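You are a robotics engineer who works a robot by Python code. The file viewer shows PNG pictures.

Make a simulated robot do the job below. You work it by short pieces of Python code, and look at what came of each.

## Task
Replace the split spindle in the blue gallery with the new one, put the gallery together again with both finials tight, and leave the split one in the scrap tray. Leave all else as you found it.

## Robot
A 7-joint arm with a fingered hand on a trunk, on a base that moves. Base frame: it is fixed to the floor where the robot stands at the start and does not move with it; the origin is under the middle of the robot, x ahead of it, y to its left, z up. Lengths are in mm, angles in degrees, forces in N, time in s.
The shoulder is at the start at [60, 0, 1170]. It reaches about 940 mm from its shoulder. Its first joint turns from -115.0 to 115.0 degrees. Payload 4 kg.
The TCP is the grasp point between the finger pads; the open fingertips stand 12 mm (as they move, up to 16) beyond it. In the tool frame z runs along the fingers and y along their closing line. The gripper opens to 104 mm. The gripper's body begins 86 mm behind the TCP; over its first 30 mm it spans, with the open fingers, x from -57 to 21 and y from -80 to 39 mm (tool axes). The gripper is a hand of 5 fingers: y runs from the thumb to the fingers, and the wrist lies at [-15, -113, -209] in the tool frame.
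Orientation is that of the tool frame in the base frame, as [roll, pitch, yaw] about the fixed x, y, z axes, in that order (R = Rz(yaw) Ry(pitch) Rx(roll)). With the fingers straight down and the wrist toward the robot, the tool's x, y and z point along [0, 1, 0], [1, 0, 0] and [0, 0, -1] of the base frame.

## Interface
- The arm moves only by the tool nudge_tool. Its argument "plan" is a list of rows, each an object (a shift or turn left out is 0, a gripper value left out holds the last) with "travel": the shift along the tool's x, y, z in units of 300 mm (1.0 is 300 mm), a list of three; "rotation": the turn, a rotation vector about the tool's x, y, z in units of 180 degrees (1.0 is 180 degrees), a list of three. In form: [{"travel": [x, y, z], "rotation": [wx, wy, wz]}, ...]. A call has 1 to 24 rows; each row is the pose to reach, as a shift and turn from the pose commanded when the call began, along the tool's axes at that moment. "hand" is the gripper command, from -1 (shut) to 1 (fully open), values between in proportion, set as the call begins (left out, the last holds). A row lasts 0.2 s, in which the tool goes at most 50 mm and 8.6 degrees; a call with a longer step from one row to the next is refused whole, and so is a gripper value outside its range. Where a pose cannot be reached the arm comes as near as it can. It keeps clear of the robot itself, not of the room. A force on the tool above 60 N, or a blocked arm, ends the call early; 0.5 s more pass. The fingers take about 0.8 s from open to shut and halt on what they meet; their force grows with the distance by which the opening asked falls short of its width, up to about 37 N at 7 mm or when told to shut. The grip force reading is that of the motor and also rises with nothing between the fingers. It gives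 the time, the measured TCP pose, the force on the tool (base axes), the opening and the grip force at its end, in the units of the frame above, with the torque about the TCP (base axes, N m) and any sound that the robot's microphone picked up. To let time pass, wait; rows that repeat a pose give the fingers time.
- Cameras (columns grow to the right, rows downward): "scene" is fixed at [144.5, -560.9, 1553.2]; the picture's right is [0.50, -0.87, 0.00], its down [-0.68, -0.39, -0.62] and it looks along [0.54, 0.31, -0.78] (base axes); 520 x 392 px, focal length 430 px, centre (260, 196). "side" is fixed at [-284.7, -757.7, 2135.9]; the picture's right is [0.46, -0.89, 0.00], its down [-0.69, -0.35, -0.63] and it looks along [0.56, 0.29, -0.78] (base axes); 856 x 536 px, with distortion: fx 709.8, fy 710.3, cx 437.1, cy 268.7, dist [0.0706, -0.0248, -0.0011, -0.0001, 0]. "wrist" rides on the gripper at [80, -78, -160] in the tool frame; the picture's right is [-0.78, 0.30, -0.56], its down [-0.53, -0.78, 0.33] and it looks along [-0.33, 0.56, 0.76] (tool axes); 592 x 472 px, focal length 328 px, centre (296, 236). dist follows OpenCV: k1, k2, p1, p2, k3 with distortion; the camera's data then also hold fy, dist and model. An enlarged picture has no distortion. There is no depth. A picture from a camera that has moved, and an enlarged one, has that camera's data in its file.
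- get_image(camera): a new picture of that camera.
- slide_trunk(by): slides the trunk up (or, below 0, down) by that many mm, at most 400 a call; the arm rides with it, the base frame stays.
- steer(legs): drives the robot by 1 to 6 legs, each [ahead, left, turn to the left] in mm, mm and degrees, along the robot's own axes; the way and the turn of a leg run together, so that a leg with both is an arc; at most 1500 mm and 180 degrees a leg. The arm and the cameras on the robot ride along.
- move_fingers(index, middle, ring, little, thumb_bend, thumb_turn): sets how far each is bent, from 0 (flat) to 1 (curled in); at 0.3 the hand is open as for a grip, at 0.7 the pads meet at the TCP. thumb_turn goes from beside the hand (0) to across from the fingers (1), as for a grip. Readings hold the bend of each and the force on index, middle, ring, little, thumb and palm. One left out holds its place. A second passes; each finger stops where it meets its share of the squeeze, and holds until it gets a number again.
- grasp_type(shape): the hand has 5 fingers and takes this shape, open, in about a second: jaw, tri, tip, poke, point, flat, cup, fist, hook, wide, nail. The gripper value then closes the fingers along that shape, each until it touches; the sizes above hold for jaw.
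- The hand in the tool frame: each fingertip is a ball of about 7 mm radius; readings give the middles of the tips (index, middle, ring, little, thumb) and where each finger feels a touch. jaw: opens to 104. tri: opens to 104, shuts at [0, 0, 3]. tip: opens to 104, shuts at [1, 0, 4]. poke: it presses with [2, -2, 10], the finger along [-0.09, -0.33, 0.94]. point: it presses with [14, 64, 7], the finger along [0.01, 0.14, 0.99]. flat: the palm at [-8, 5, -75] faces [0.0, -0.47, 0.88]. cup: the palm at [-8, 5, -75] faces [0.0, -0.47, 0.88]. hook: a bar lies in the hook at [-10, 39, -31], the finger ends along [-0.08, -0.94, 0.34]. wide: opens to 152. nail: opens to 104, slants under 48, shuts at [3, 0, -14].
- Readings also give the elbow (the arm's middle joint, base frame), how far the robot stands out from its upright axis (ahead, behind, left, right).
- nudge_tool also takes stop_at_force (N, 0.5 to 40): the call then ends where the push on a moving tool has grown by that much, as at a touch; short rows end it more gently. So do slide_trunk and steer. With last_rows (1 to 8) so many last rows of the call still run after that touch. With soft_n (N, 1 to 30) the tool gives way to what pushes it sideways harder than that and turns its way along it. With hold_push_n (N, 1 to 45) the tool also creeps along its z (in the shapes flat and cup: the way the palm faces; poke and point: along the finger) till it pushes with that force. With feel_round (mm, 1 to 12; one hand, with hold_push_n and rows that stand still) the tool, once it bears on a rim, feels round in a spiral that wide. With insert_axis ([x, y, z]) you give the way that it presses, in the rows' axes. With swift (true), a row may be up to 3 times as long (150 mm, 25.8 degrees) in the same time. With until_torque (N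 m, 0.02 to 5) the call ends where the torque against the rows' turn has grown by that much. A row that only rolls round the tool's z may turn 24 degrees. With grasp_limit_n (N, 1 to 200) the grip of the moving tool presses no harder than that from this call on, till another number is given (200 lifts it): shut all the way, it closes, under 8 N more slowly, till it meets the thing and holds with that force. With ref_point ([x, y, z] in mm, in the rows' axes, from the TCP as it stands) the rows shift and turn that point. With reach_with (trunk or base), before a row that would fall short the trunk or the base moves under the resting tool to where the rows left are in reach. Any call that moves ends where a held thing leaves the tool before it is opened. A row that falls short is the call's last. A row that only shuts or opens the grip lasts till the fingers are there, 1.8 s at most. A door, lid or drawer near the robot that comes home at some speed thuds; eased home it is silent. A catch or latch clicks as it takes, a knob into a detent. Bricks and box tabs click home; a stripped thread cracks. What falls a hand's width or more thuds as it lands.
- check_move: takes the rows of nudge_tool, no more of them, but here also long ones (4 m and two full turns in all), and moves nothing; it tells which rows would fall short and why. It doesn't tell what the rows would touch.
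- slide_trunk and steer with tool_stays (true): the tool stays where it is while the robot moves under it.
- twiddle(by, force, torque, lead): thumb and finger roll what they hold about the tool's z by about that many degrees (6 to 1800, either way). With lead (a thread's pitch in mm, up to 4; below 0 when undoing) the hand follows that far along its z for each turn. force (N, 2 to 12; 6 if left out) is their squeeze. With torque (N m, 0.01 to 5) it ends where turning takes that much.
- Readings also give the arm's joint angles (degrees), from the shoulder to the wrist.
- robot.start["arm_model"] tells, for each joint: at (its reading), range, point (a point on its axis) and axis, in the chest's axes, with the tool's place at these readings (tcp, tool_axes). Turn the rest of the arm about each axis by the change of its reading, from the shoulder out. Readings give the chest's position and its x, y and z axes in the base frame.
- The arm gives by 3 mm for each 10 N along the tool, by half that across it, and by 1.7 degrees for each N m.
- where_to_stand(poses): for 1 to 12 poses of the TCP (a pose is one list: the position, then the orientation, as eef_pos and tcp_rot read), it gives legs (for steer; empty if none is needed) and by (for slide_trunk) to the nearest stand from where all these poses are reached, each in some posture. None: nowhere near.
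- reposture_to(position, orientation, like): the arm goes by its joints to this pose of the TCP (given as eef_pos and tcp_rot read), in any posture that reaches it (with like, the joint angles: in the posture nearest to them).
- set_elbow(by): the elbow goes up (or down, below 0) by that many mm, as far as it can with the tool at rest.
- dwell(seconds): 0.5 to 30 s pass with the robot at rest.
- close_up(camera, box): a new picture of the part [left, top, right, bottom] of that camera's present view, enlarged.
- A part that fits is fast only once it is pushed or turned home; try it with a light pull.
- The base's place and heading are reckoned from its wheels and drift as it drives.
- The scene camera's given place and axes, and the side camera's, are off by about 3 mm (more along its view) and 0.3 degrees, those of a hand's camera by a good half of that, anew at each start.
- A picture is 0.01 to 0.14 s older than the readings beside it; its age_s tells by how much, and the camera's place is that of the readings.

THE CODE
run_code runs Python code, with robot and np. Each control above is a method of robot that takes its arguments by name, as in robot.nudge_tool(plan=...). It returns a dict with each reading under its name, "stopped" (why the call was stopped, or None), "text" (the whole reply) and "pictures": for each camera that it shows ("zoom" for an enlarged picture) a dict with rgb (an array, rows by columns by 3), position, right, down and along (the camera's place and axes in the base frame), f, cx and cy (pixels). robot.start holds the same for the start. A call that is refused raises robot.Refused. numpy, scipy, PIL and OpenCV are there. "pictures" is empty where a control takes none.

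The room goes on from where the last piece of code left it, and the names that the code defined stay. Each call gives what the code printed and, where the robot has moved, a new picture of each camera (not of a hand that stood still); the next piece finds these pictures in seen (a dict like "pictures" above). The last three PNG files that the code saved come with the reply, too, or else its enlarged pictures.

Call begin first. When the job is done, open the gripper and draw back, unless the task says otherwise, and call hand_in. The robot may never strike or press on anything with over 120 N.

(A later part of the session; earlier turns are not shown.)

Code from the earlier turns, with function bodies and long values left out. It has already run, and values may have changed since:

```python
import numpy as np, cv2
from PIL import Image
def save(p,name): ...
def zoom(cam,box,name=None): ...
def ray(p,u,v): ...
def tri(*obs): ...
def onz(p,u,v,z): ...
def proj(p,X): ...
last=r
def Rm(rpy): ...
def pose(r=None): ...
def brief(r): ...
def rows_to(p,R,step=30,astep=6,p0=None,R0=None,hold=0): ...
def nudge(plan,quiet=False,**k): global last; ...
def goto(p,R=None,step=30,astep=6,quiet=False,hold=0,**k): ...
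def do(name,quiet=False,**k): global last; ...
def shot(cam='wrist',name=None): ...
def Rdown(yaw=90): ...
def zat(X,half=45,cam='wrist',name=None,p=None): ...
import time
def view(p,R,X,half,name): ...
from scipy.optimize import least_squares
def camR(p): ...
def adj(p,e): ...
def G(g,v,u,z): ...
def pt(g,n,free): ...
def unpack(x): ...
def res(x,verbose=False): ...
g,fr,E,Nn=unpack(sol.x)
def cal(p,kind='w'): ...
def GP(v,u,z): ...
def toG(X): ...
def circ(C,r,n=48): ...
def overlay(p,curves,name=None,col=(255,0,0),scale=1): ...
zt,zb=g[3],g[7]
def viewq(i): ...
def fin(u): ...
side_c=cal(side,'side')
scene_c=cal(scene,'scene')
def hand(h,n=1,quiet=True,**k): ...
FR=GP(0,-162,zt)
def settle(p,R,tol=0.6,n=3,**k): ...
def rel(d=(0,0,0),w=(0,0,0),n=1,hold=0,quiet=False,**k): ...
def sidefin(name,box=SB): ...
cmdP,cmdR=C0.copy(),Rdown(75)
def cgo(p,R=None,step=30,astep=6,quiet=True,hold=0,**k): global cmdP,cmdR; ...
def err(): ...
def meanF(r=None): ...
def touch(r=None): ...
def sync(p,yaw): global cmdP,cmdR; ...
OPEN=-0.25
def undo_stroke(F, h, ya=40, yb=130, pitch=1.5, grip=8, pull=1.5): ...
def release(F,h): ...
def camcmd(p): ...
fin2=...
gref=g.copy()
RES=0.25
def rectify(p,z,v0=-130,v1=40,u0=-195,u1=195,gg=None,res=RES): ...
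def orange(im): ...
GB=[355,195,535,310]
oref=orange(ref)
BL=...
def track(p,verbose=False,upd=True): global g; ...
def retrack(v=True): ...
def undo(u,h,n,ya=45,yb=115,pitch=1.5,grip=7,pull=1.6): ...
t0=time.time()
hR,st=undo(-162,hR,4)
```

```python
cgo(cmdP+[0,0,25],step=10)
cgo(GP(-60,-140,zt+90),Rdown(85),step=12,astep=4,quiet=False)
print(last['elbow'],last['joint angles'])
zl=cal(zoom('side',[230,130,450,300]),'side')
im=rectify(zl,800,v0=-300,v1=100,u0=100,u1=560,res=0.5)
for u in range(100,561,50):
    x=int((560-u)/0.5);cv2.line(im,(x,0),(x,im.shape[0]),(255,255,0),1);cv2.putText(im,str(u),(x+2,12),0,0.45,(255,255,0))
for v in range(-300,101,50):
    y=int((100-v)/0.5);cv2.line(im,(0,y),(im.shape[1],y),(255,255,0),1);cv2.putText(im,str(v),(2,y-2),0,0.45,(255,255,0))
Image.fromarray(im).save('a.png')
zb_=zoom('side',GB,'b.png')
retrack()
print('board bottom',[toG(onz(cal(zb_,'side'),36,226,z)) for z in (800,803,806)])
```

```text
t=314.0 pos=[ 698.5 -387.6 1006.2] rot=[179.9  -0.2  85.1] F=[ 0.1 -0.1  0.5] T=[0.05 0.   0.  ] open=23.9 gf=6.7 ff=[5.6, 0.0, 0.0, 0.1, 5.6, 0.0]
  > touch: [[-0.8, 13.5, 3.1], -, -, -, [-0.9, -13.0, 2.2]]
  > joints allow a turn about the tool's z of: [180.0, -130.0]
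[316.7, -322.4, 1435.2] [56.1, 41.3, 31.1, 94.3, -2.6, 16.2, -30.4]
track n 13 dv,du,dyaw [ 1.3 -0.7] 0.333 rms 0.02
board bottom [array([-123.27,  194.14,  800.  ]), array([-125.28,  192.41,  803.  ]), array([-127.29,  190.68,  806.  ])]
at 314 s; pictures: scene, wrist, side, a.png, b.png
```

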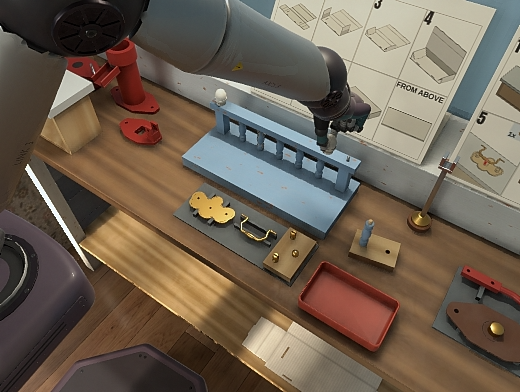

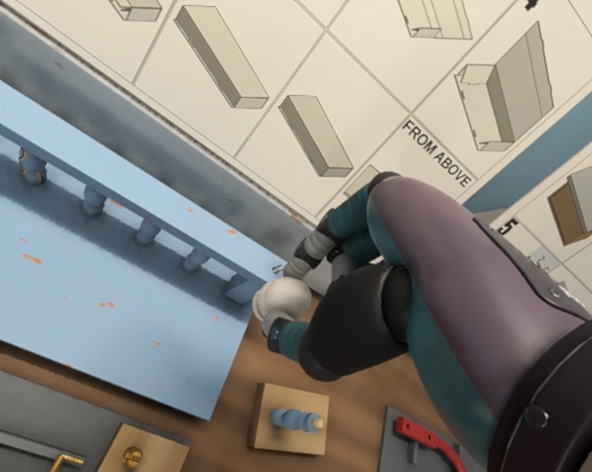

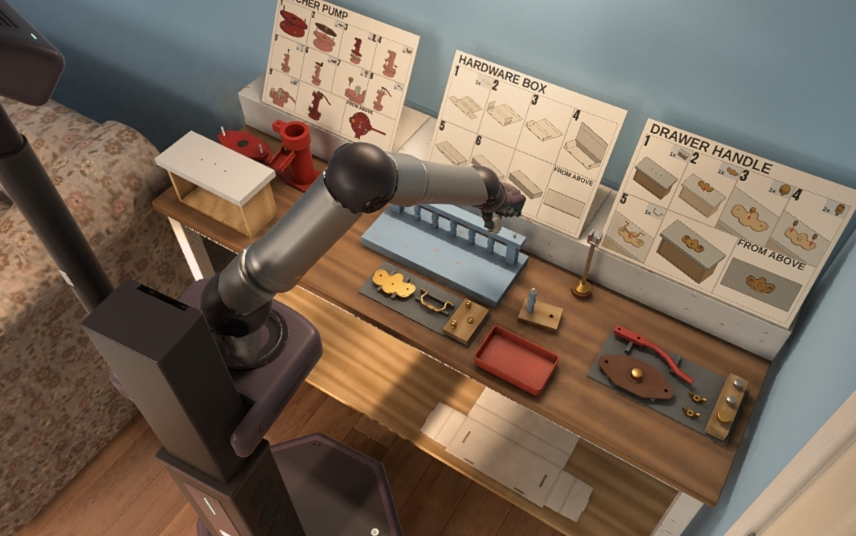

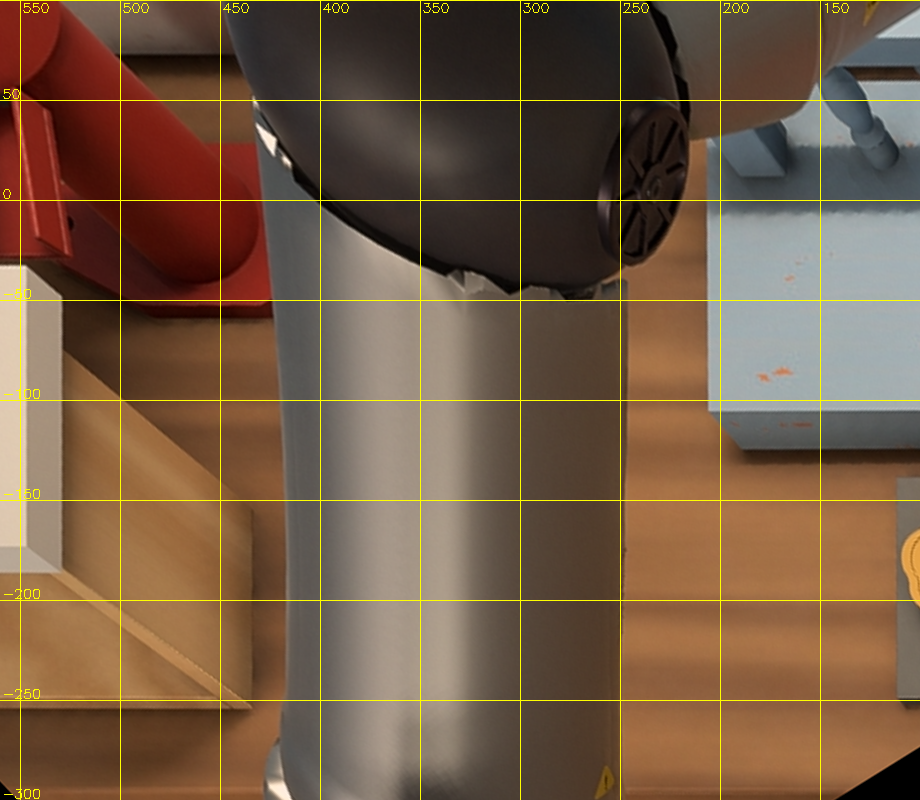

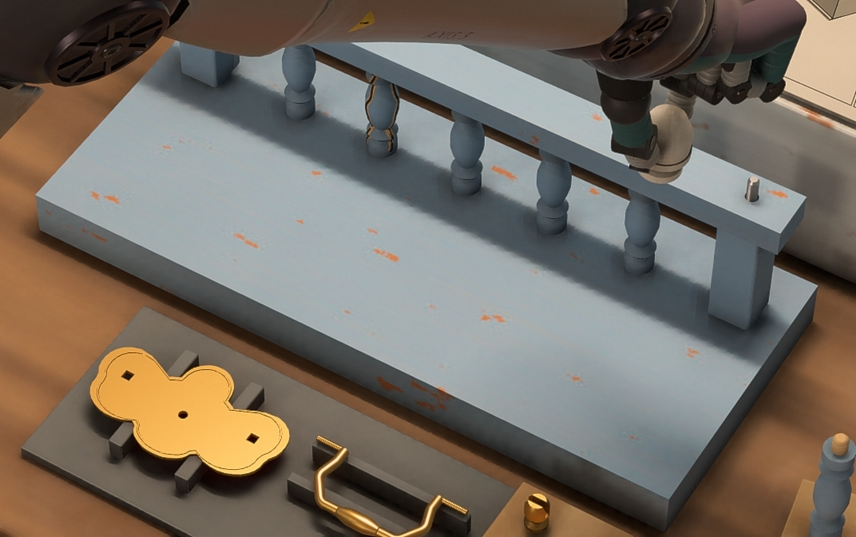

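```python
print([toG(onz(scene_c,u,v,810)) for u,v in [(121,124),(135,118),(158,124),(161,136),(150,144),(133,139)]])
print([toG(onz(side_c,u,v,810)) for u,v in [(330,186),(322,193),(300,190)]])
PA=GP(-85,228,805);PB=GP(-85,270,805)
for X in (PA,PB):
    for yaw in (85,100):
        rows=rows_to(X+[0,0,180],Rdown(yaw),1000,180,cmdP,cmdR)+rows_to(X+[0,0,23],Rdown(yaw),1000,180,cmdP,cmdR)
        print(robot.check_move(plan=rows)['text'].split('\n')[0])
print(PA,PB)
```

```text
[array([-112.03,  409.83,  810.  ]), array([-75.05, 396.61, 810.  ]), array([-58.62, 331.27, 810.  ]), array([-87.51, 294.54, 810.  ]), array([-123.96,  297.54,  810.  ]), array([-134.7 ,  344.78,  810.  ])]
[array([ -7.74, 375.83, 810.  ]), array([-39.83, 377.9 , 810.  ]), array([-61.43, 433.84, 810.  ])]
every row is in reach
every row is in reach
every row is in reach
every row is in reach
[702.7  -20.49 805.  ] [705.89  21.39 805.  ]
at 314 s; pictures: scene, wrist, side
```

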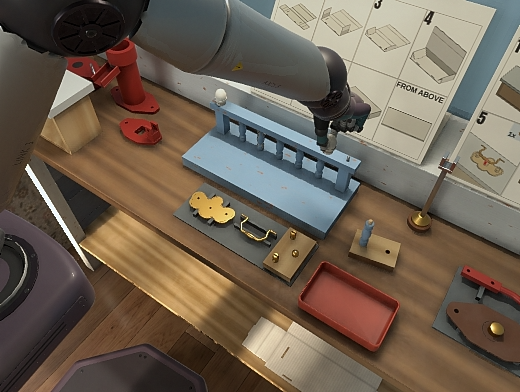

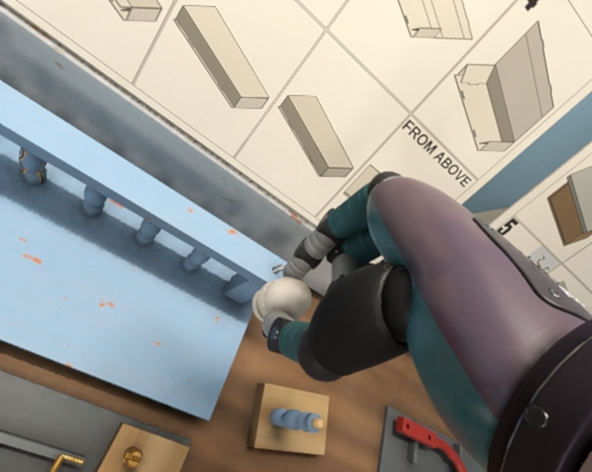

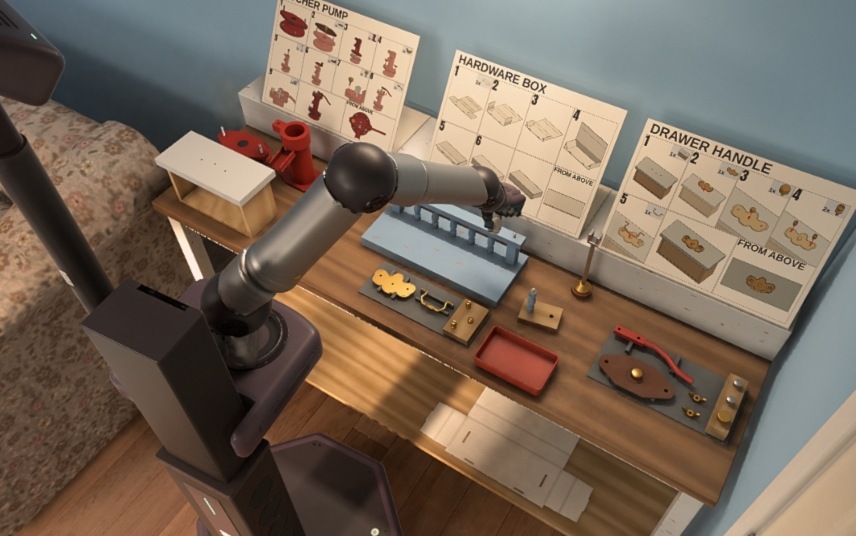

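```python
PA=GP(-85,258,805);PB=GP(-90,219,805)
cgo(GP(-85,0,1000),Rdown(90),step=20)
cgo(PA+[0,0,190],Rdown(100),step=20)
cgo(PA+[0,0,70],step=12,stop_at_force=4)
cgo(PA+[0,0,36],step=6,stop_at_force=3,hold=2,quiet=False);print(err(),last['joint angles'],last['elbow'])
zoom('wrist',[200,230,340,360],'a.png');zat(PA+[0,0,20],35,'scene','b.png');
```

```text
t=327.7 pos=[705.    9.6 842.1] rot=[179.8   0.   99.9] F=[ 0.4 -0.5 -0.5] T=[ 0.04 -0.04  0.03] open=21.3 gf=7.1 ff=[5.2, 0.0, 0.0, 0.1, 5.2, 0.0]
  > mean force: [0.14, 0.03, -0.21]
  > touch: [[-1.3, 13.0, 2.6], -, -, -, [-1.1, -13.2, 3.2]]
  > joints allow a turn about the tool's z of: [190.0, -200.0]
(array([0.02, 0.18, 1.1 ]), array([ 0.03, -0.2 , -0.1 ])) [-16.5, 54.1, -2.6, 103.5, 5.0, -14.7, 0.5] [460.0, -53.9, 1373.8]
at 328 s; pictures: scene, wrist, side, a.png, b.png
```

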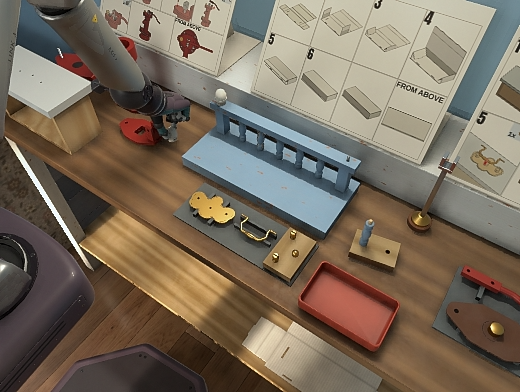

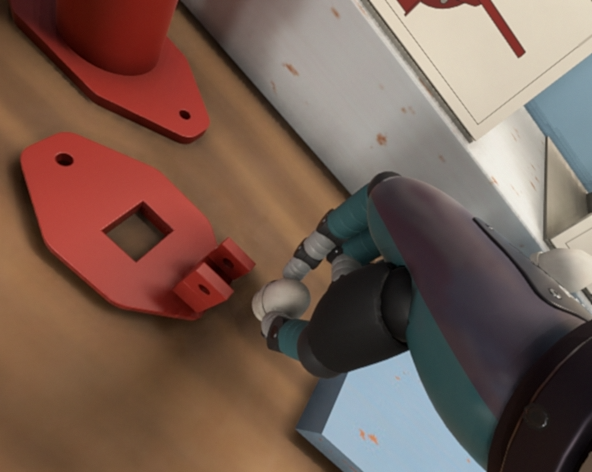

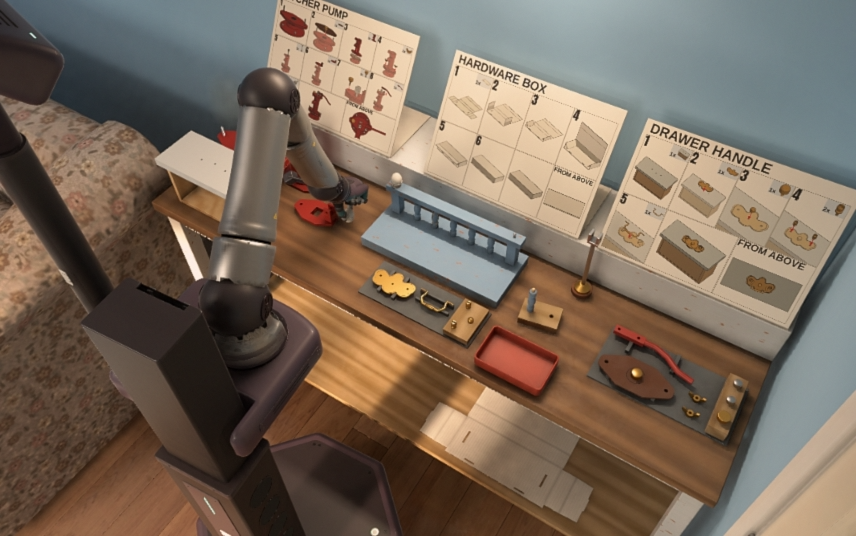

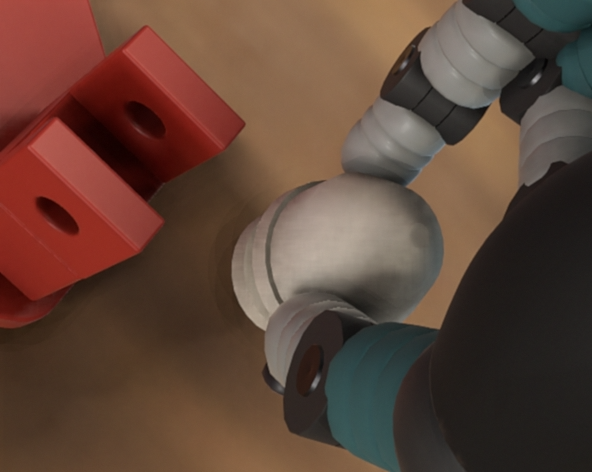

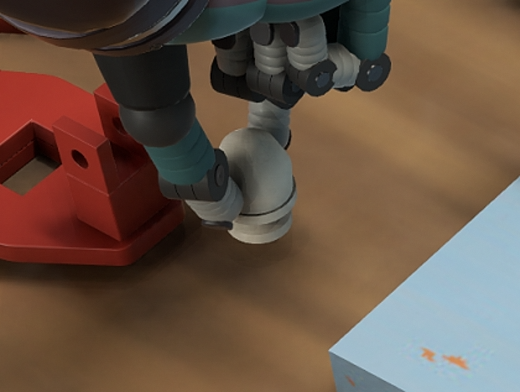

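```python
def descend(z,step=1.0,fz=1.0,verbose=True,flat=4.0):
    # small steps with the commanded pose kept known; ends when the mean upward force passes fz
    while cmdP[2]>z+1e-6:
        cgo([cmdP[0],cmdP[1],max(z,cmdP[2]-step)],hold=4); f=meanF()
        if verbose: print(round(cmdP[2],2),f,last['ft_torque'])
        if f[2]>fz or np.linalg.norm(f[:2])>flat or last.get('stopped'): return True
    return False
cgo(PA+[0,0,27],step=3,stop_at_force=2)
ok=descend(820);print(ok,cmdP)
if ok:
    hand(-0.3,4,False); placeA=cmdP.copy()
    zA=zoom('wrist',[200,230,340,360],'a.png');zAq=camcmd(zA)
    cgo(cmdP+[0,0,40],step=6,stop_at_force=3)
    cgo(cmdP+[0,0,130],step=25)
    zat(PA+[0,0,20],35,'scene','b.png')
```

```text
831.0 [ 0.18  0.04 -0.42] [0.03, 0.0, 0.01]
830.0 [ 0.21 -0.1  -0.42] [-0.03, -0.04, -0.01]
829.0 [-0.05  0.09 -0.14] [0.0, 0.0, 0.0]
828.0 [-0.13 -0.01 -0.23] [0.04, 0.0, -0.03]
827.0 [-0.26 -0.01 -0.1 ] [0.01, -0.03, 0.0]
826.0 [-0.34  0.72  1.06] [-0.01, -0.02, 0.0]
True [704.98   9.42 826.  ]
t=337.1 pos=[706.    8.6 824.9] rot=[179.9   0.   99.9] F=[0.3 0.7 0.4] T=[ 0.02 -0.01  0.  ] open=37.3 gf=0.2 ff=[0.1, 0.0, 0.0, 0.0, 0.0, 0.0]
  > mean force: [-0.11, 0.05, 0.75]
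  > joints allow a turn about the tool's z of: [180.0, -200.0]
at 341 s; pictures: scene, wrist, side, a.png, b.png
```

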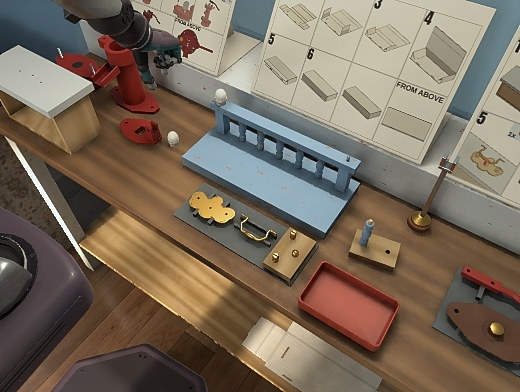

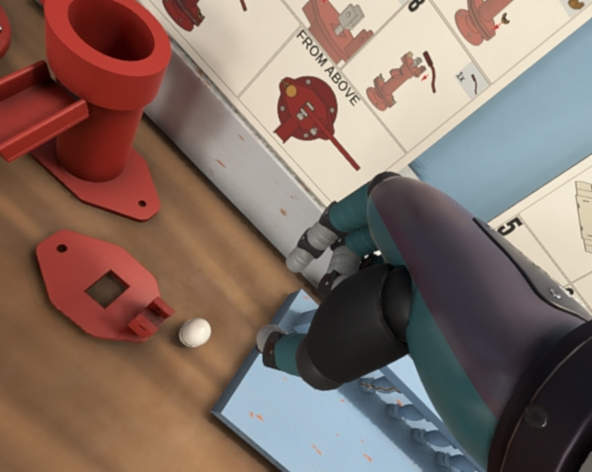

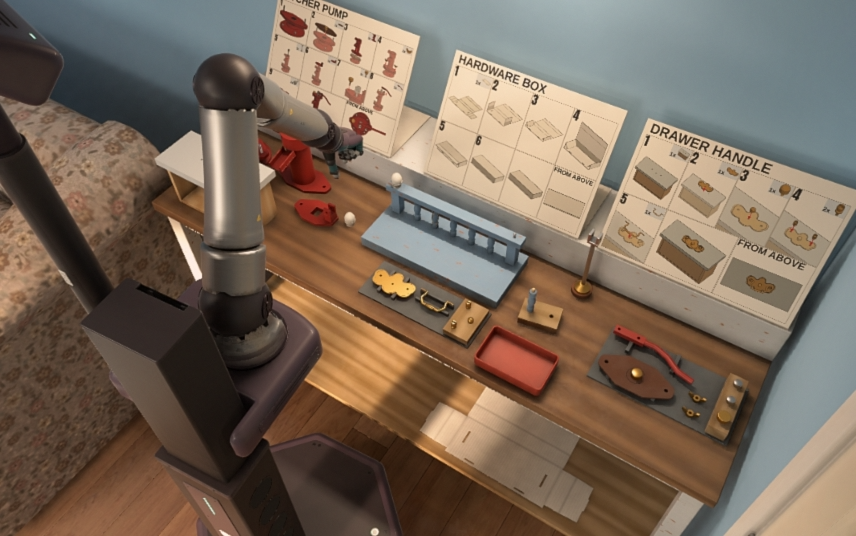

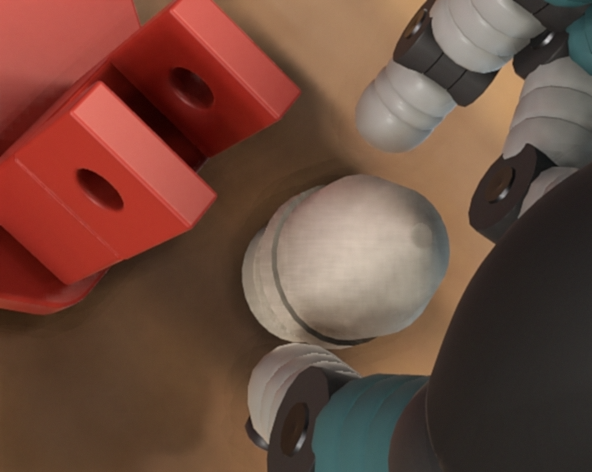

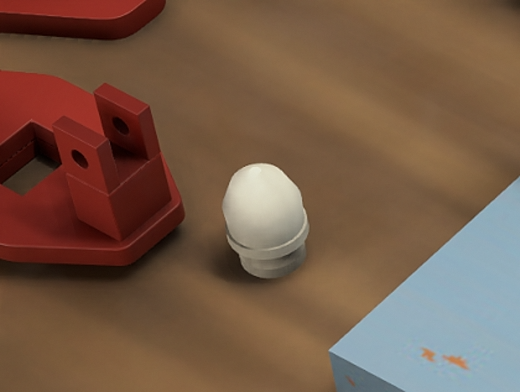

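```python
cgo(cmdP+[0,0,50],step=25)
retrack();FL=GP(0,162,zt)
cgo(FL+[0,0,85],Rdown(70),step=20);hand(OPEN,2)
cgo(FL+[0,0,50],step=10,stop_at_force=4)
cgo(FL+[0,0,23],step=5,stop_at_force=4,hold=2,quiet=False)
z=zoom('wrist',[200,230,340,360]);overlay(camcmd(z),fin2(162,0),'a.png')
hand(-1,5,False,grasp_limit_n=10);print(last['fingertips'])
for yaw in (72,74,76,78,81,85,90,100):
    cgo(FL+[0,0,23+(yaw-70)/240],Rdown(yaw),astep=2,hold=3);print(yaw,last['tcp_rot'][2],meanF(),last['ft_torque'],last['opening'],touch())
z=zoom('wrist',[200,230,340,360],'b.png');zat(FL+[0,0,20],35,'scene','c.png');
```

```text
track n 13 dv,du,dyaw [ 1.3 -0.7] 0.335 rms 0.02
t=348.2 pos=[782.  -93.5 938.5] rot=[180.   -0.2  70.1] F=[ 0.4 -0.8 -0.6] T=[0.01 0.   0.  ] open=38.6 gf=0.0 ff=[0.0, 0.0, 0.0, 0.1, 0.1, 0.0]
  > mean force: [0.33, -0.07, 0.12]
  > joints allow a turn about the tool's z of: [130.0, -160.0]
t=350.5 pos=[782.1 -93.  938. ] rot=[180.   -0.2  70.1] F=[0.  0.5 0.5] T=[ 0.   -0.02 -0.01] open=21.3 gf=10.2 ff=[9.0, 0.0, 0.0, 0.0, 9.2, 0.0]
  > mean force: [0.11, -0.37, 0.03]
  > touch: [[0.5, 11.5, 4.1], -, -, -, [-0.9, -13.5, 2.3]]
  > joints allow a turn about the tool's z of: [130.0, -160.0]
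[[1.3, 15.9, 4.5], [-8.5, -2.0, -58.3], [-25.1, -5.7, -63.8], [-37.0, -6.4, -69.8], [-1.5, -18.5, 3.5]]
72 72.1 [-0.44 -1.42  0.25] [0.04, -0.04, -0.04] 21.3 touch: [[0.7, 11.8, 4.0], -, -, -, [-0.9, -12.6, 2.4]]
74 73.9 [-0.42 -0.86 -0.09] [0.0, -0.04, -0.06] 21.3 touch: [[0.3, 11.5, 3.8], -, -, -, [0.0, -13.5, 2.2]]
76 76.0 [-0.89 -0.91  0.01] [-0.02, -0.01, -0.05] 21.2 touch: [[0.0, 11.6, 3.5], -, -, -, [-0.6, -12.4, 1.6]]
78 77.9 [-1.24 -0.64 -0.39] [0.02, -0.02, -0.07] 20.9 touch: [[0.6, 11.4, 3.8], -, -, -, [-0.8, -12.9, 2.1]]
81 81.1 [-1.18  1.52 -0.08] [0.02, 0.0, -0.08] 20.6 touch: [[0.6, 11.8, 4.8], -, -, -, [-0.6, -13.4, 2.0]]
85 85.1 [ 0.93  1.45 -0.41] [-0.01, -0.03, -0.07] 20.5 touch: [[-0.2, 11.4, 4.2], -, -, -, [0.1, -12.9, 1.3]]
90 89.9 [-1.49  1.87 -0.08] [0.02, 0.02, -0.04] 20.6 touch: [[-0.4, 12.3, 4.4], -, -, -, [-0.3, -13.2, 2.0]]
100 100.1 [-2.23  2.65  0.01] [0.06, -0.02, 0.0] 20.6 touch: [[0.1, 12.2, 3.2], -, -, -, [0.2, -13.9, 2.4]]
at 361 s; pictures: scene, wrist, side, a.png, b.png, c.png
```

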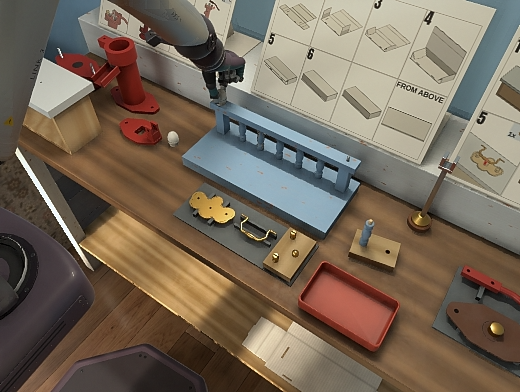

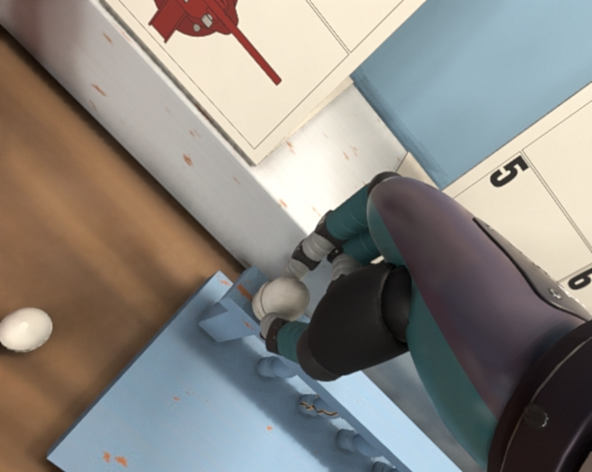

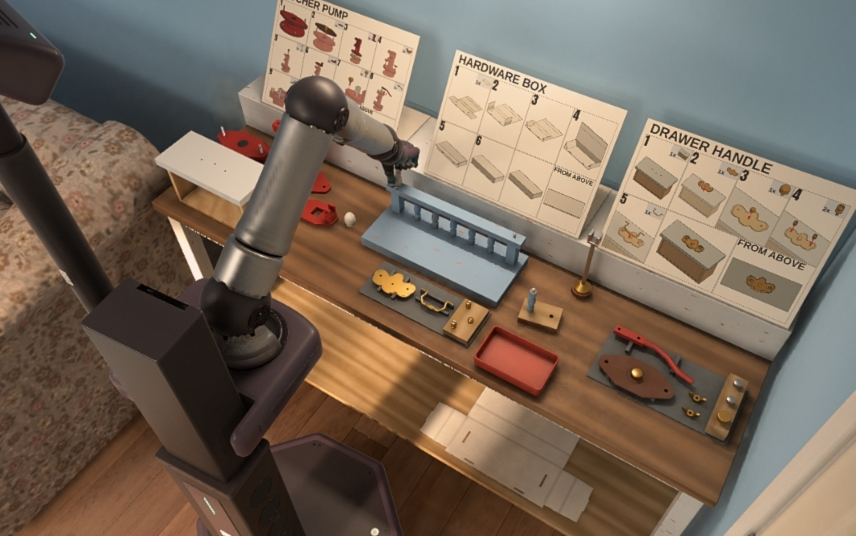

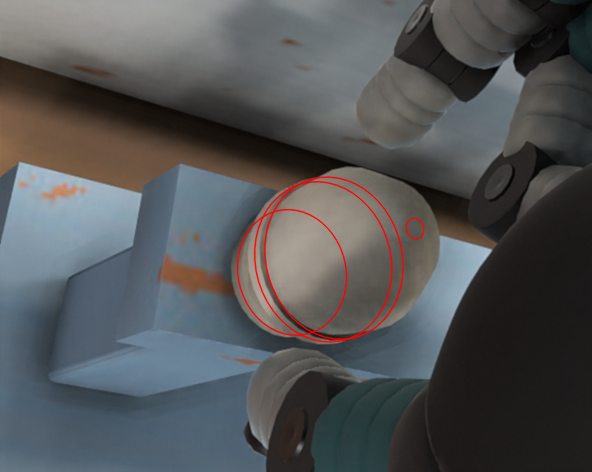

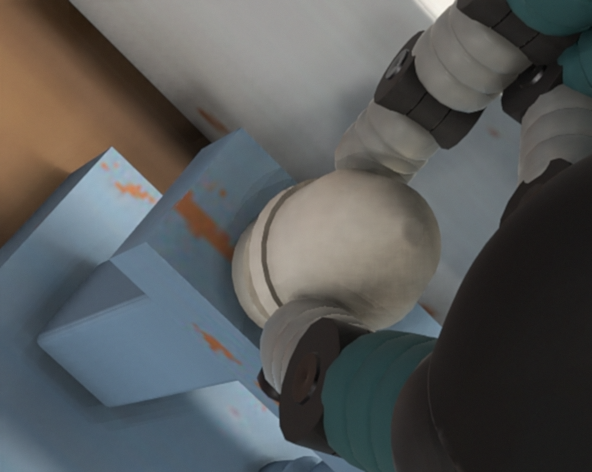

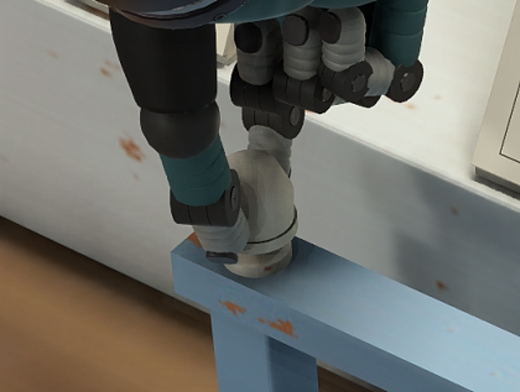

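```python
def undo(u,h,n,ya=60,yb=140,pitch=1.5,grip=7,pull=1.6,test=True):
    global turned
    for i in range(n):
        F=GP(0,u,zt)
        cgo(F+[0,0,h],Rdown(ya),astep=7)
        retrack(False); F=GP(0,u,zt)
        if np.linalg.norm(F[:2]-cmdP[:2])>0.25: cgo(F+[0,0,h])
        F=np.array([*cmdP[:2],zt])
        hand(-1,3,grasp_limit_n=grip); t0=touch()
        h=h+pitch*(yb-ya)/360
        r=cgo(F+[0,0,h],Rdown(yb),astep=4,hold=3); f1=meanF(); T=last['ft_torque']; turned+=yb-ya
        if r.get('stopped'): return h,'stop'
        print(f"{turned} h={h:.2f} F={F[:2]} f1={f1} T={T} {t0} {touch()}")
        if test:
            cgo(F+[0,0,h+pull],hold=5); f2=meanF();print('  pull',f2)
            if f2[2]>-0.7:
                cgo(F+[0,0,h+pull+1.5],hold=5); f3=meanF(); print('  more',f3)
                if f3[2]>-0.8: return h,'free'
        release(F,h)
    return h,'more'
turned=30;hL=23.1
release(FL,hL)
t0=time.time()
hL,st=undo(162,hL,7,test=False);print(hL,st,time.time()-t0)
zat(FL+[0,0,20],35,'scene','c.png');
```

```text
110 h=23.43 F=[782.43 -92.76] f1=[-1.4   1.94 -0.11] T=[0.0, -0.03, 0.0] touch: [[0.5, 12.2, 4.0], -, -, -, [0.1, -12.6, 2.3]] touch: [[-0.3, 11.6, 3.8], -, -, -, [0.6, -13.9, 1.6]]
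190 h=23.77 F=[782.57 -92.81] f1=[-2.59  1.63  0.1 ] T=[0.02, -0.05, -0.03] touch: [[-0.1, 12.4, 4.5], -, -, -, [-1.1, -13.3, 1.8]] touch: [[0.5, 11.9, 4.3], -, -, -, [0.2, -13.0, 2.6]]
270 h=24.10 F=[783.65 -93.15] f1=[-1.12  3.32 -0.08] T=[-0.02, -0.03, -0.02] touch: [[0.1, 11.2, 4.6], -, -, -, [-0.6, -12.5, 1.1]] touch: [[0.3, 11.0, 3.8], -, -, -, [0.5, -13.6, 2.3]]
350 h=24.43 F=[784.48 -93.6 ] f1=[-1.45  2.71  0.01] T=[0.03, 0.0, -0.03] touch: [[0.9, 11.0, 4.0], -, -, -, [0.7, -13.4, 1.7]] touch: [[0.1, 11.4, 2.9], -, -, -, [-0.3, -13.7, 1.8]]
430 h=24.77 F=[784.48 -93.6 ] f1=[-1.79  2.5  -0.22] T=[0.01, 0.01, -0.02] touch: [[-0.7, 13.3, 3.9], -, -, -, [-1.5, -11.9, 2.2]] touch: [[0.9, 12.6, 4.3], -, -, -, [-1.1, -13.1, 3.1]]
510 h=25.10 F=[785.53 -94.05] f1=[-1.36  0.32 -0.19] T=[0.0, 0.01, 0.0] touch: [[0.3, 12.5, 4.1], -, -, -, [-0.2, -11.9, 2.5]] touch: [[0.4, 13.3, 4.3], -, -, -, [-1.7, -13.1, 2.9]]
590 h=25.43 F=[787.27 -94.59] f1=[-0.9   1.82 -0.07] T=[-0.03, 0.02, -0.01] touch: [[-1.2, 12.9, 3.9], -, -, -, [-1.2, -12.4, 2.8]] touch: [[0.0, 11.8, 4.1], -, -, -, [1.0, -12.8, 2.7]]
25.433333333333326 more 156.56590747833252
at 449 s; pictures: scene, wrist, side, c.png
```

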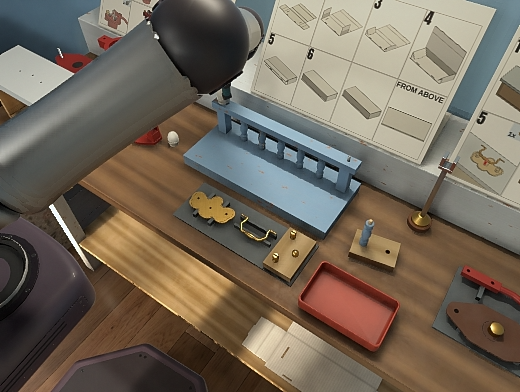

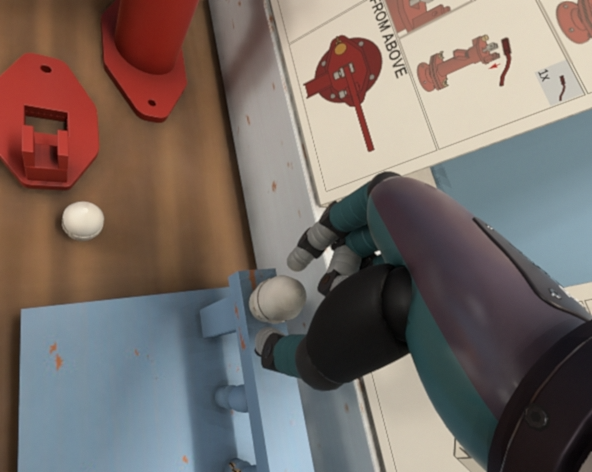

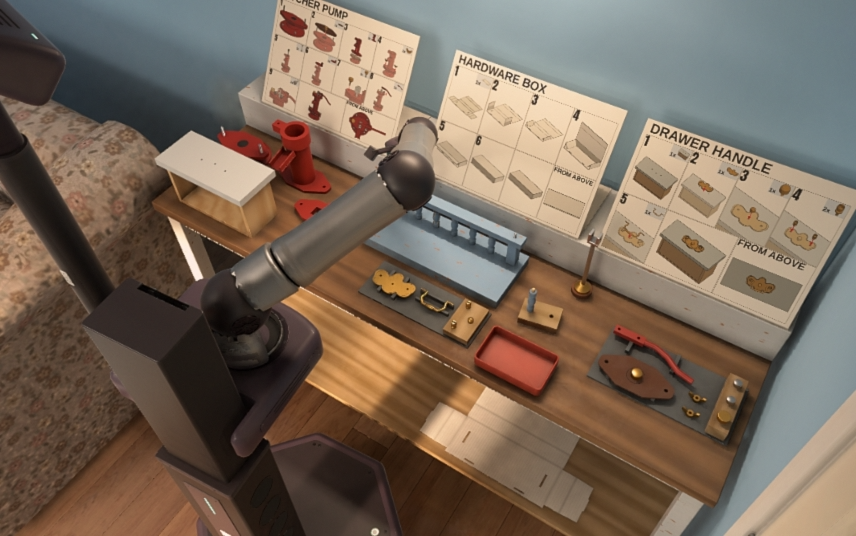

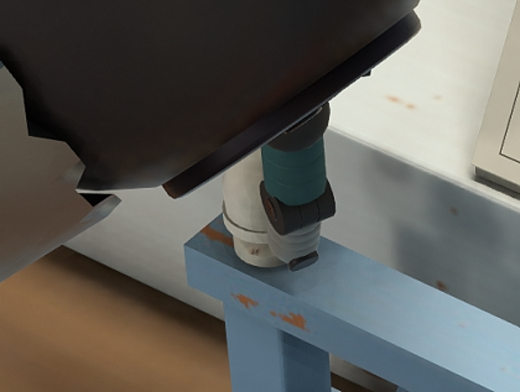

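```python
corr=np.array([-1.2,0.9,0.0])
def undo(u,h,n,ya=62,yb=138,pitch=1.5,grip=7,pull=1.6,test=True):
    global turned,corr
    Fp=None
    for i in range(n):
        F=GP(0,u,zt)
        cgo(F+[0,0,h],Rdown(ya-6),astep=7)
        retrack(False); F=GP(0,u,zt)
        if Fp is not None:
            mv=F-Fp; corr[:2]+=np.clip(-0.5*mv[:2]+0.1*f1[:2],-0.5,0.5); print('   moved',mv[:2],'corr',corr[:2])
        Fp=F
        cgo(F+[0,0,h],Rdown(ya),astep=3)
        hand(-1,3,grasp_limit_n=grip); t0=touch()
        h=h+pitch*(yb-ya)/360
        r=cgo(F+corr+[0,0,h],Rdown(yb),astep=3.7,hold=3); f1=meanF(); T=last['ft_torque']; turned+=yb-ya
        if r.get('stopped'): return h,'stop'
        print(f"{turned} h={h:.2f} F={F[:2]} f1={f1} T={T} {t0} {touch()}")
        if test:
            cgo(F+corr+[0,0,h+pull],hold=5); f2=meanF();print('  pull',f2)
            if f2[2]>-0.7:
                cgo(F+corr+[0,0,h+pull+1.5],hold=5); f3=meanF(); print('  more',f3)
                if f3[2]>-0.8: return h,'free'
        release(F+corr,h)
    return h,'more'
hL,st=undo(162,hL,7,test=False);print(hL,st)
zat(FL+[0,0,20],35,'scene','c.png');
```

```text
666 h=25.75 F=[787.31 -94.62] f1=[-0.98  1.32  0.02] T=[0.05, -0.02, -0.05] touch: [[-1.5, 13.7, 3.9], -, -, -, [-1.0, -13.2, 2.9]] touch: [[-0.6, 12.7, 4.0], -, -, -, [0.1, -12.8, 0.9]]
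   moved [-0.02 -0.  ] corr [-1.29  1.03]
742 h=26.07 F=[787.29 -94.62] f1=[0.32 2.42 0.1 ] T=[0.02, -0.05, 0.01] touch: [[0.2, 12.6, 4.5], -, -, -, [-0.3, -13.9, 1.9]] touch: [[-1.3, 10.7, 4.7], -, -, -, [0.3, -14.2, 2.6]]
   moved [-0.07 -0.01] corr [-1.22  1.28]
818 h=26.38 F=[787.22 -94.63] f1=[-1.09 -0.96  0.88] T=[0.01, 0.05, -0.03] touch: [[0.2, 12.9, 3.2], -, -, -, [-0.4, -12.9, 2.1]] touch: [[0.0, 11.2, 3.3], -, -, -, [-0.2, -14.2, 3.4]]
   moved [-0.01  0.01] corr [-1.33  1.18]
894 h=26.70 F=[787.21 -94.62] f1=[-0.16 -1.4   0.1 ] T=[-0.04, 0.04, -0.05] touch: [[-0.1, 13.0, 3.9], -, -, -, [-0.2, -12.6, 1.7]] touch: [[0.0, 12.1, 4.5], -, -, -, [0.5, -13.0, 3.0]]
   moved [0.   0.01] corr [-1.34  1.03]
970 h=27.02 F=[787.21 -94.61] f1=[-1.42  3.11  0.36] T=[0.0, -0.02, -0.02] touch: [[-1.5, 12.6, 3.9], -, -, -, [-0.9, -12.6, 1.5]] touch: [[-1.3, 11.7, 3.9], -, -, -, [-1.2, -14.6, 2.2]]
   moved [-0.01 -0.01] corr [-1.48  1.35]
1046 h=27.33 F=[787.2  -94.62] f1=[-2.36  1.25 -0.03] T=[0.02, 0.0, -0.02] touch: [[-0.7, 12.4, 3.9], -, -, -, [-0.1, -12.7, 2.9]] touch: [[-1.6, 12.0, 3.9], -, -, -, [0.0, -12.4, 3.3]]
   moved [ 0.96 -0.27] corr [-1.98  1.61]
1122 h=27.65 F=[788.16 -94.9 ] f1=[-2.79  1.82 -0.11] T=[-0.01, 0.03, 0.01] touch: [[-0.4, 13.2, 3.8], -, -, -, [0.5, -13.0, 2.8]] touch: [[-0.1, 10.8, 3.7], -, -, -, [-0.1, -13.0, 3.6]]
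27.64999999999999 more
at 545 s; pictures: scene, wrist, side, c.png
```

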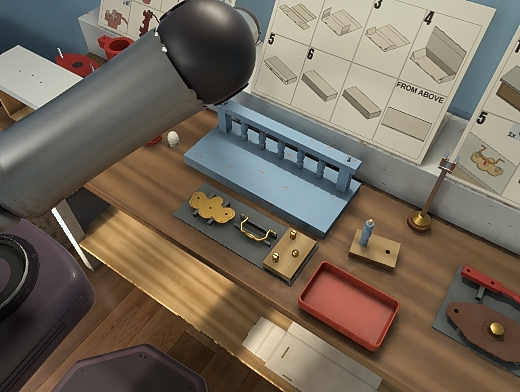

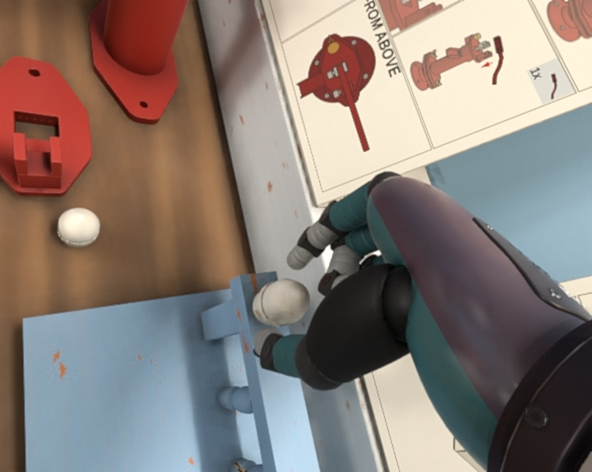

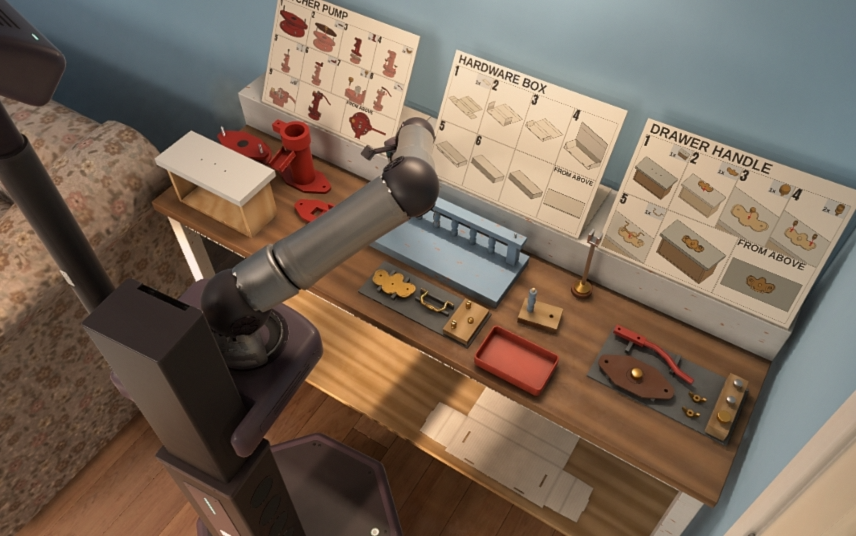

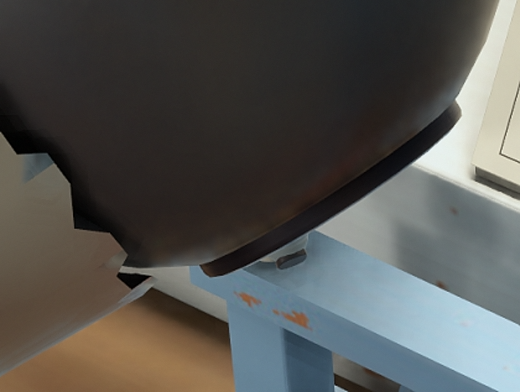

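```python
hL,st=undo(162,hL,7,test=True);print(hL,st)
zoom('wrist',[200,230,340,360],'b.png');
```

```text
1198 h=27.97 F=[788.5  -95.04] f1=[ 1.01  1.31 -0.2 ] T=[-0.03, 0.02, 0.0] touch: [[-0.1, 12.4, 4.6], -, -, -, [-0.2, -12.1, 2.3]] touch: [[-0.7, 12.6, 3.8], -, -, -, [0.0, -12.6, 2.3]]
  pull [ 0.18  1.97 -2.16]
   moved [-0.08  0.02] corr [-1.84  1.73]
1274 h=28.28 F=[788.42 -95.02] f1=[-3.39  0.36 -0.16] T=[-0.02, 0.01, -0.05] touch: [[0.3, 13.3, 2.8], -, -, -, [-0.2, -12.9, 1.7]] touch: [[0.3, 12.3, 4.5], -, -, -, [-1.7, -13.1, 2.2]]
  pull [-2.66  0.46 -2.06]
   moved [ 0.08 -0.02] corr [-2.22  1.78]
1350 h=28.60 F=[788.5  -95.04] f1=[ 0.58 -1.31  1.55] T=[-0.02, 0.0, 0.0] touch: [[0.5, 13.2, 3.3], -, -, -, [0.6, -12.6, 3.4]] touch: [[-0.3, 13.0, 4.4], -, -, -, [0.1, -12.9, 3.7]]
  pull [ 0.56 -0.07 -1.37]
   moved [0.   0.01] corr [-2.16  1.64]
1426 h=28.92 F=[788.5  -95.02] f1=[-1.02  0.53  0.05] T=[0.01, 0.0, -0.05] touch: [[-0.2, 12.0, 4.4], -, -, -, [-0.6, -12.7, 2.1]] touch: [[-0.5, 10.9, 4.5], -, -, -, [-1.2, -13.7, 2.5]]
  pull [-0.91  1.28 -3.72]
   moved [-0.01 -0.  ] corr [-2.26  1.69]
1502 h=29.23 F=[788.49 -95.03] f1=[-1.07  1.98 -0.17] T=[-0.02, -0.02, -0.01] touch: [[-0.1, 11.3, 4.1], -, -, -, [0.3, -13.2, 1.6]] touch: [[-0.1, 10.3, 3.7], -, -, -, [-1.6, -13.3, 1.7]]
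  pull [-0.27  1.23 -3.16]
   moved [-0.03  0.01] corr [-2.35  1.89]
1578 h=29.55 F=[788.46 -95.02] f1=[ 0.35 -0.68  0.76] T=[-0.01, 0.01, 0.01] touch: [[0.3, 11.3, 3.7], -, -, -, [0.0, -13.1, 3.3]] touch: [[-0.5, 11.9, 3.3], -, -, -, [-0.5, -12.8, 2.7]]
  pull [ 0.05 -1.8  -0.07]
  more [ 0.08 -1.06 -0.52]
29.54999999999999 free
at 633 s; pictures: scene, wrist, side, b.png
```

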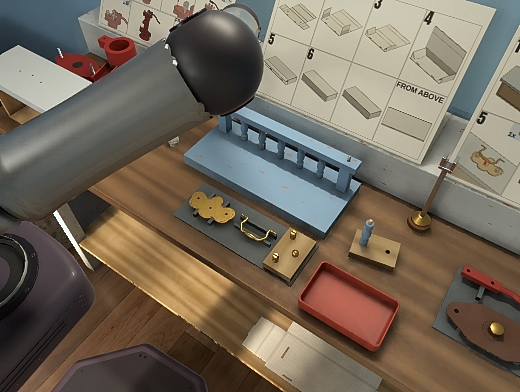

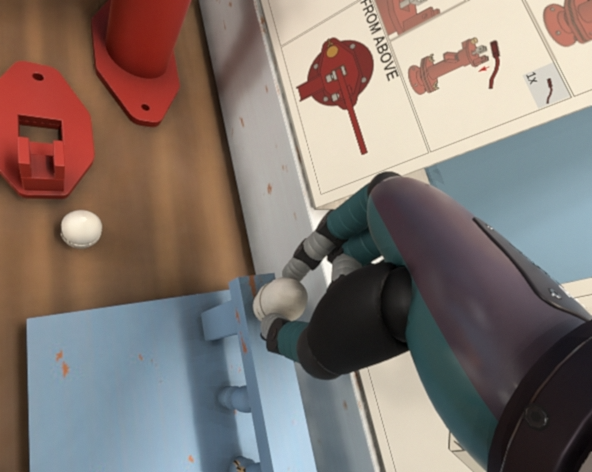

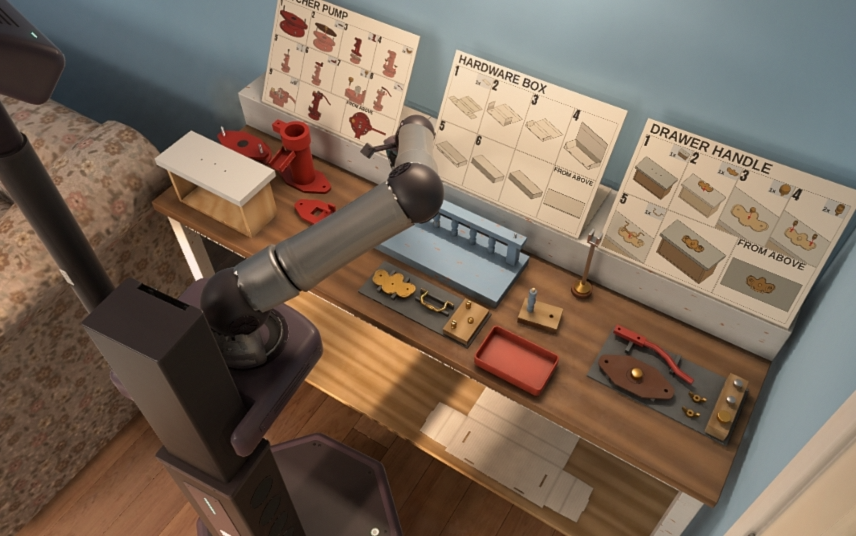

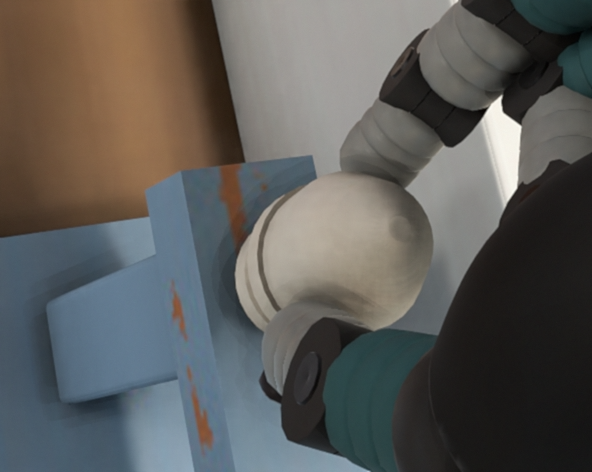

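```python
for k in range(3):
    cgo(cmdP+[0,0,2],hold=4);print(meanF())
    assert meanF()[2]>-1.5
cgo(cmdP+[0,0,22],step=3,stop_at_force=3)
assert not last.get('stopped')
cgo(cmdP+[0,0,25],step=10);brief(last)
zoom('wrist',[200,230,340,360],'c.png')
cgo(PB+[0,0,195],Rdown(100),step=12,astep=4)
cgo(PB+[0,0,75],step=12,stop_at_force=4)
cgo(PB+[0,0,38],step=6,stop_at_force=3,hold=2,quiet=False)
zoom('wrist',[180,220,350,370],'a.png');zat(PB+[0,0,20],35,'scene','b.png');
```

```text
[-0.37 -1.59 -0.53]
[-0.03 -0.93 -0.1 ]
[-0.03  0.19 -0.06]
t=639.8 pos=[ 784.7  -93.2 1002.2] rot=[-179.8   -0.1  138.1] F=[0.1 0.9 0.8] T=[-0.01  0.   -0.03] open=22.2 gf=7.2 ff=[6.3, 0.0, 0.0, 0.0, 6.3, 0.1]
  > touch: [[-0.1, 12.4, 4.1], -, -, -, [0.5, -12.8, 3.1]]
  > joints allow a turn about the tool's z of: [190.0, -90.0]
t=650.3 pos=[696.1 -28.8 842.2] rot=[-179.9    0.4  100.2] F=[-0.1  0.1 -0.5] T=[0.   0.01 0.  ] open=21.0 gf=7.1 ff=[6.5, 0.0, 0.1, 0.0, 6.4, 0.0]
  > mean force: [0.25, 0.12, -0.07]
  > touch: [[-0.1, 11.6, 4.1], -, -, -, [0.3, -12.6, 2.8]]
  > joints allow a turn about the tool's z of: [190.0, -340.0]
at 650 s; pictures: scene, wrist, side, c.png, a.png, b.png
```

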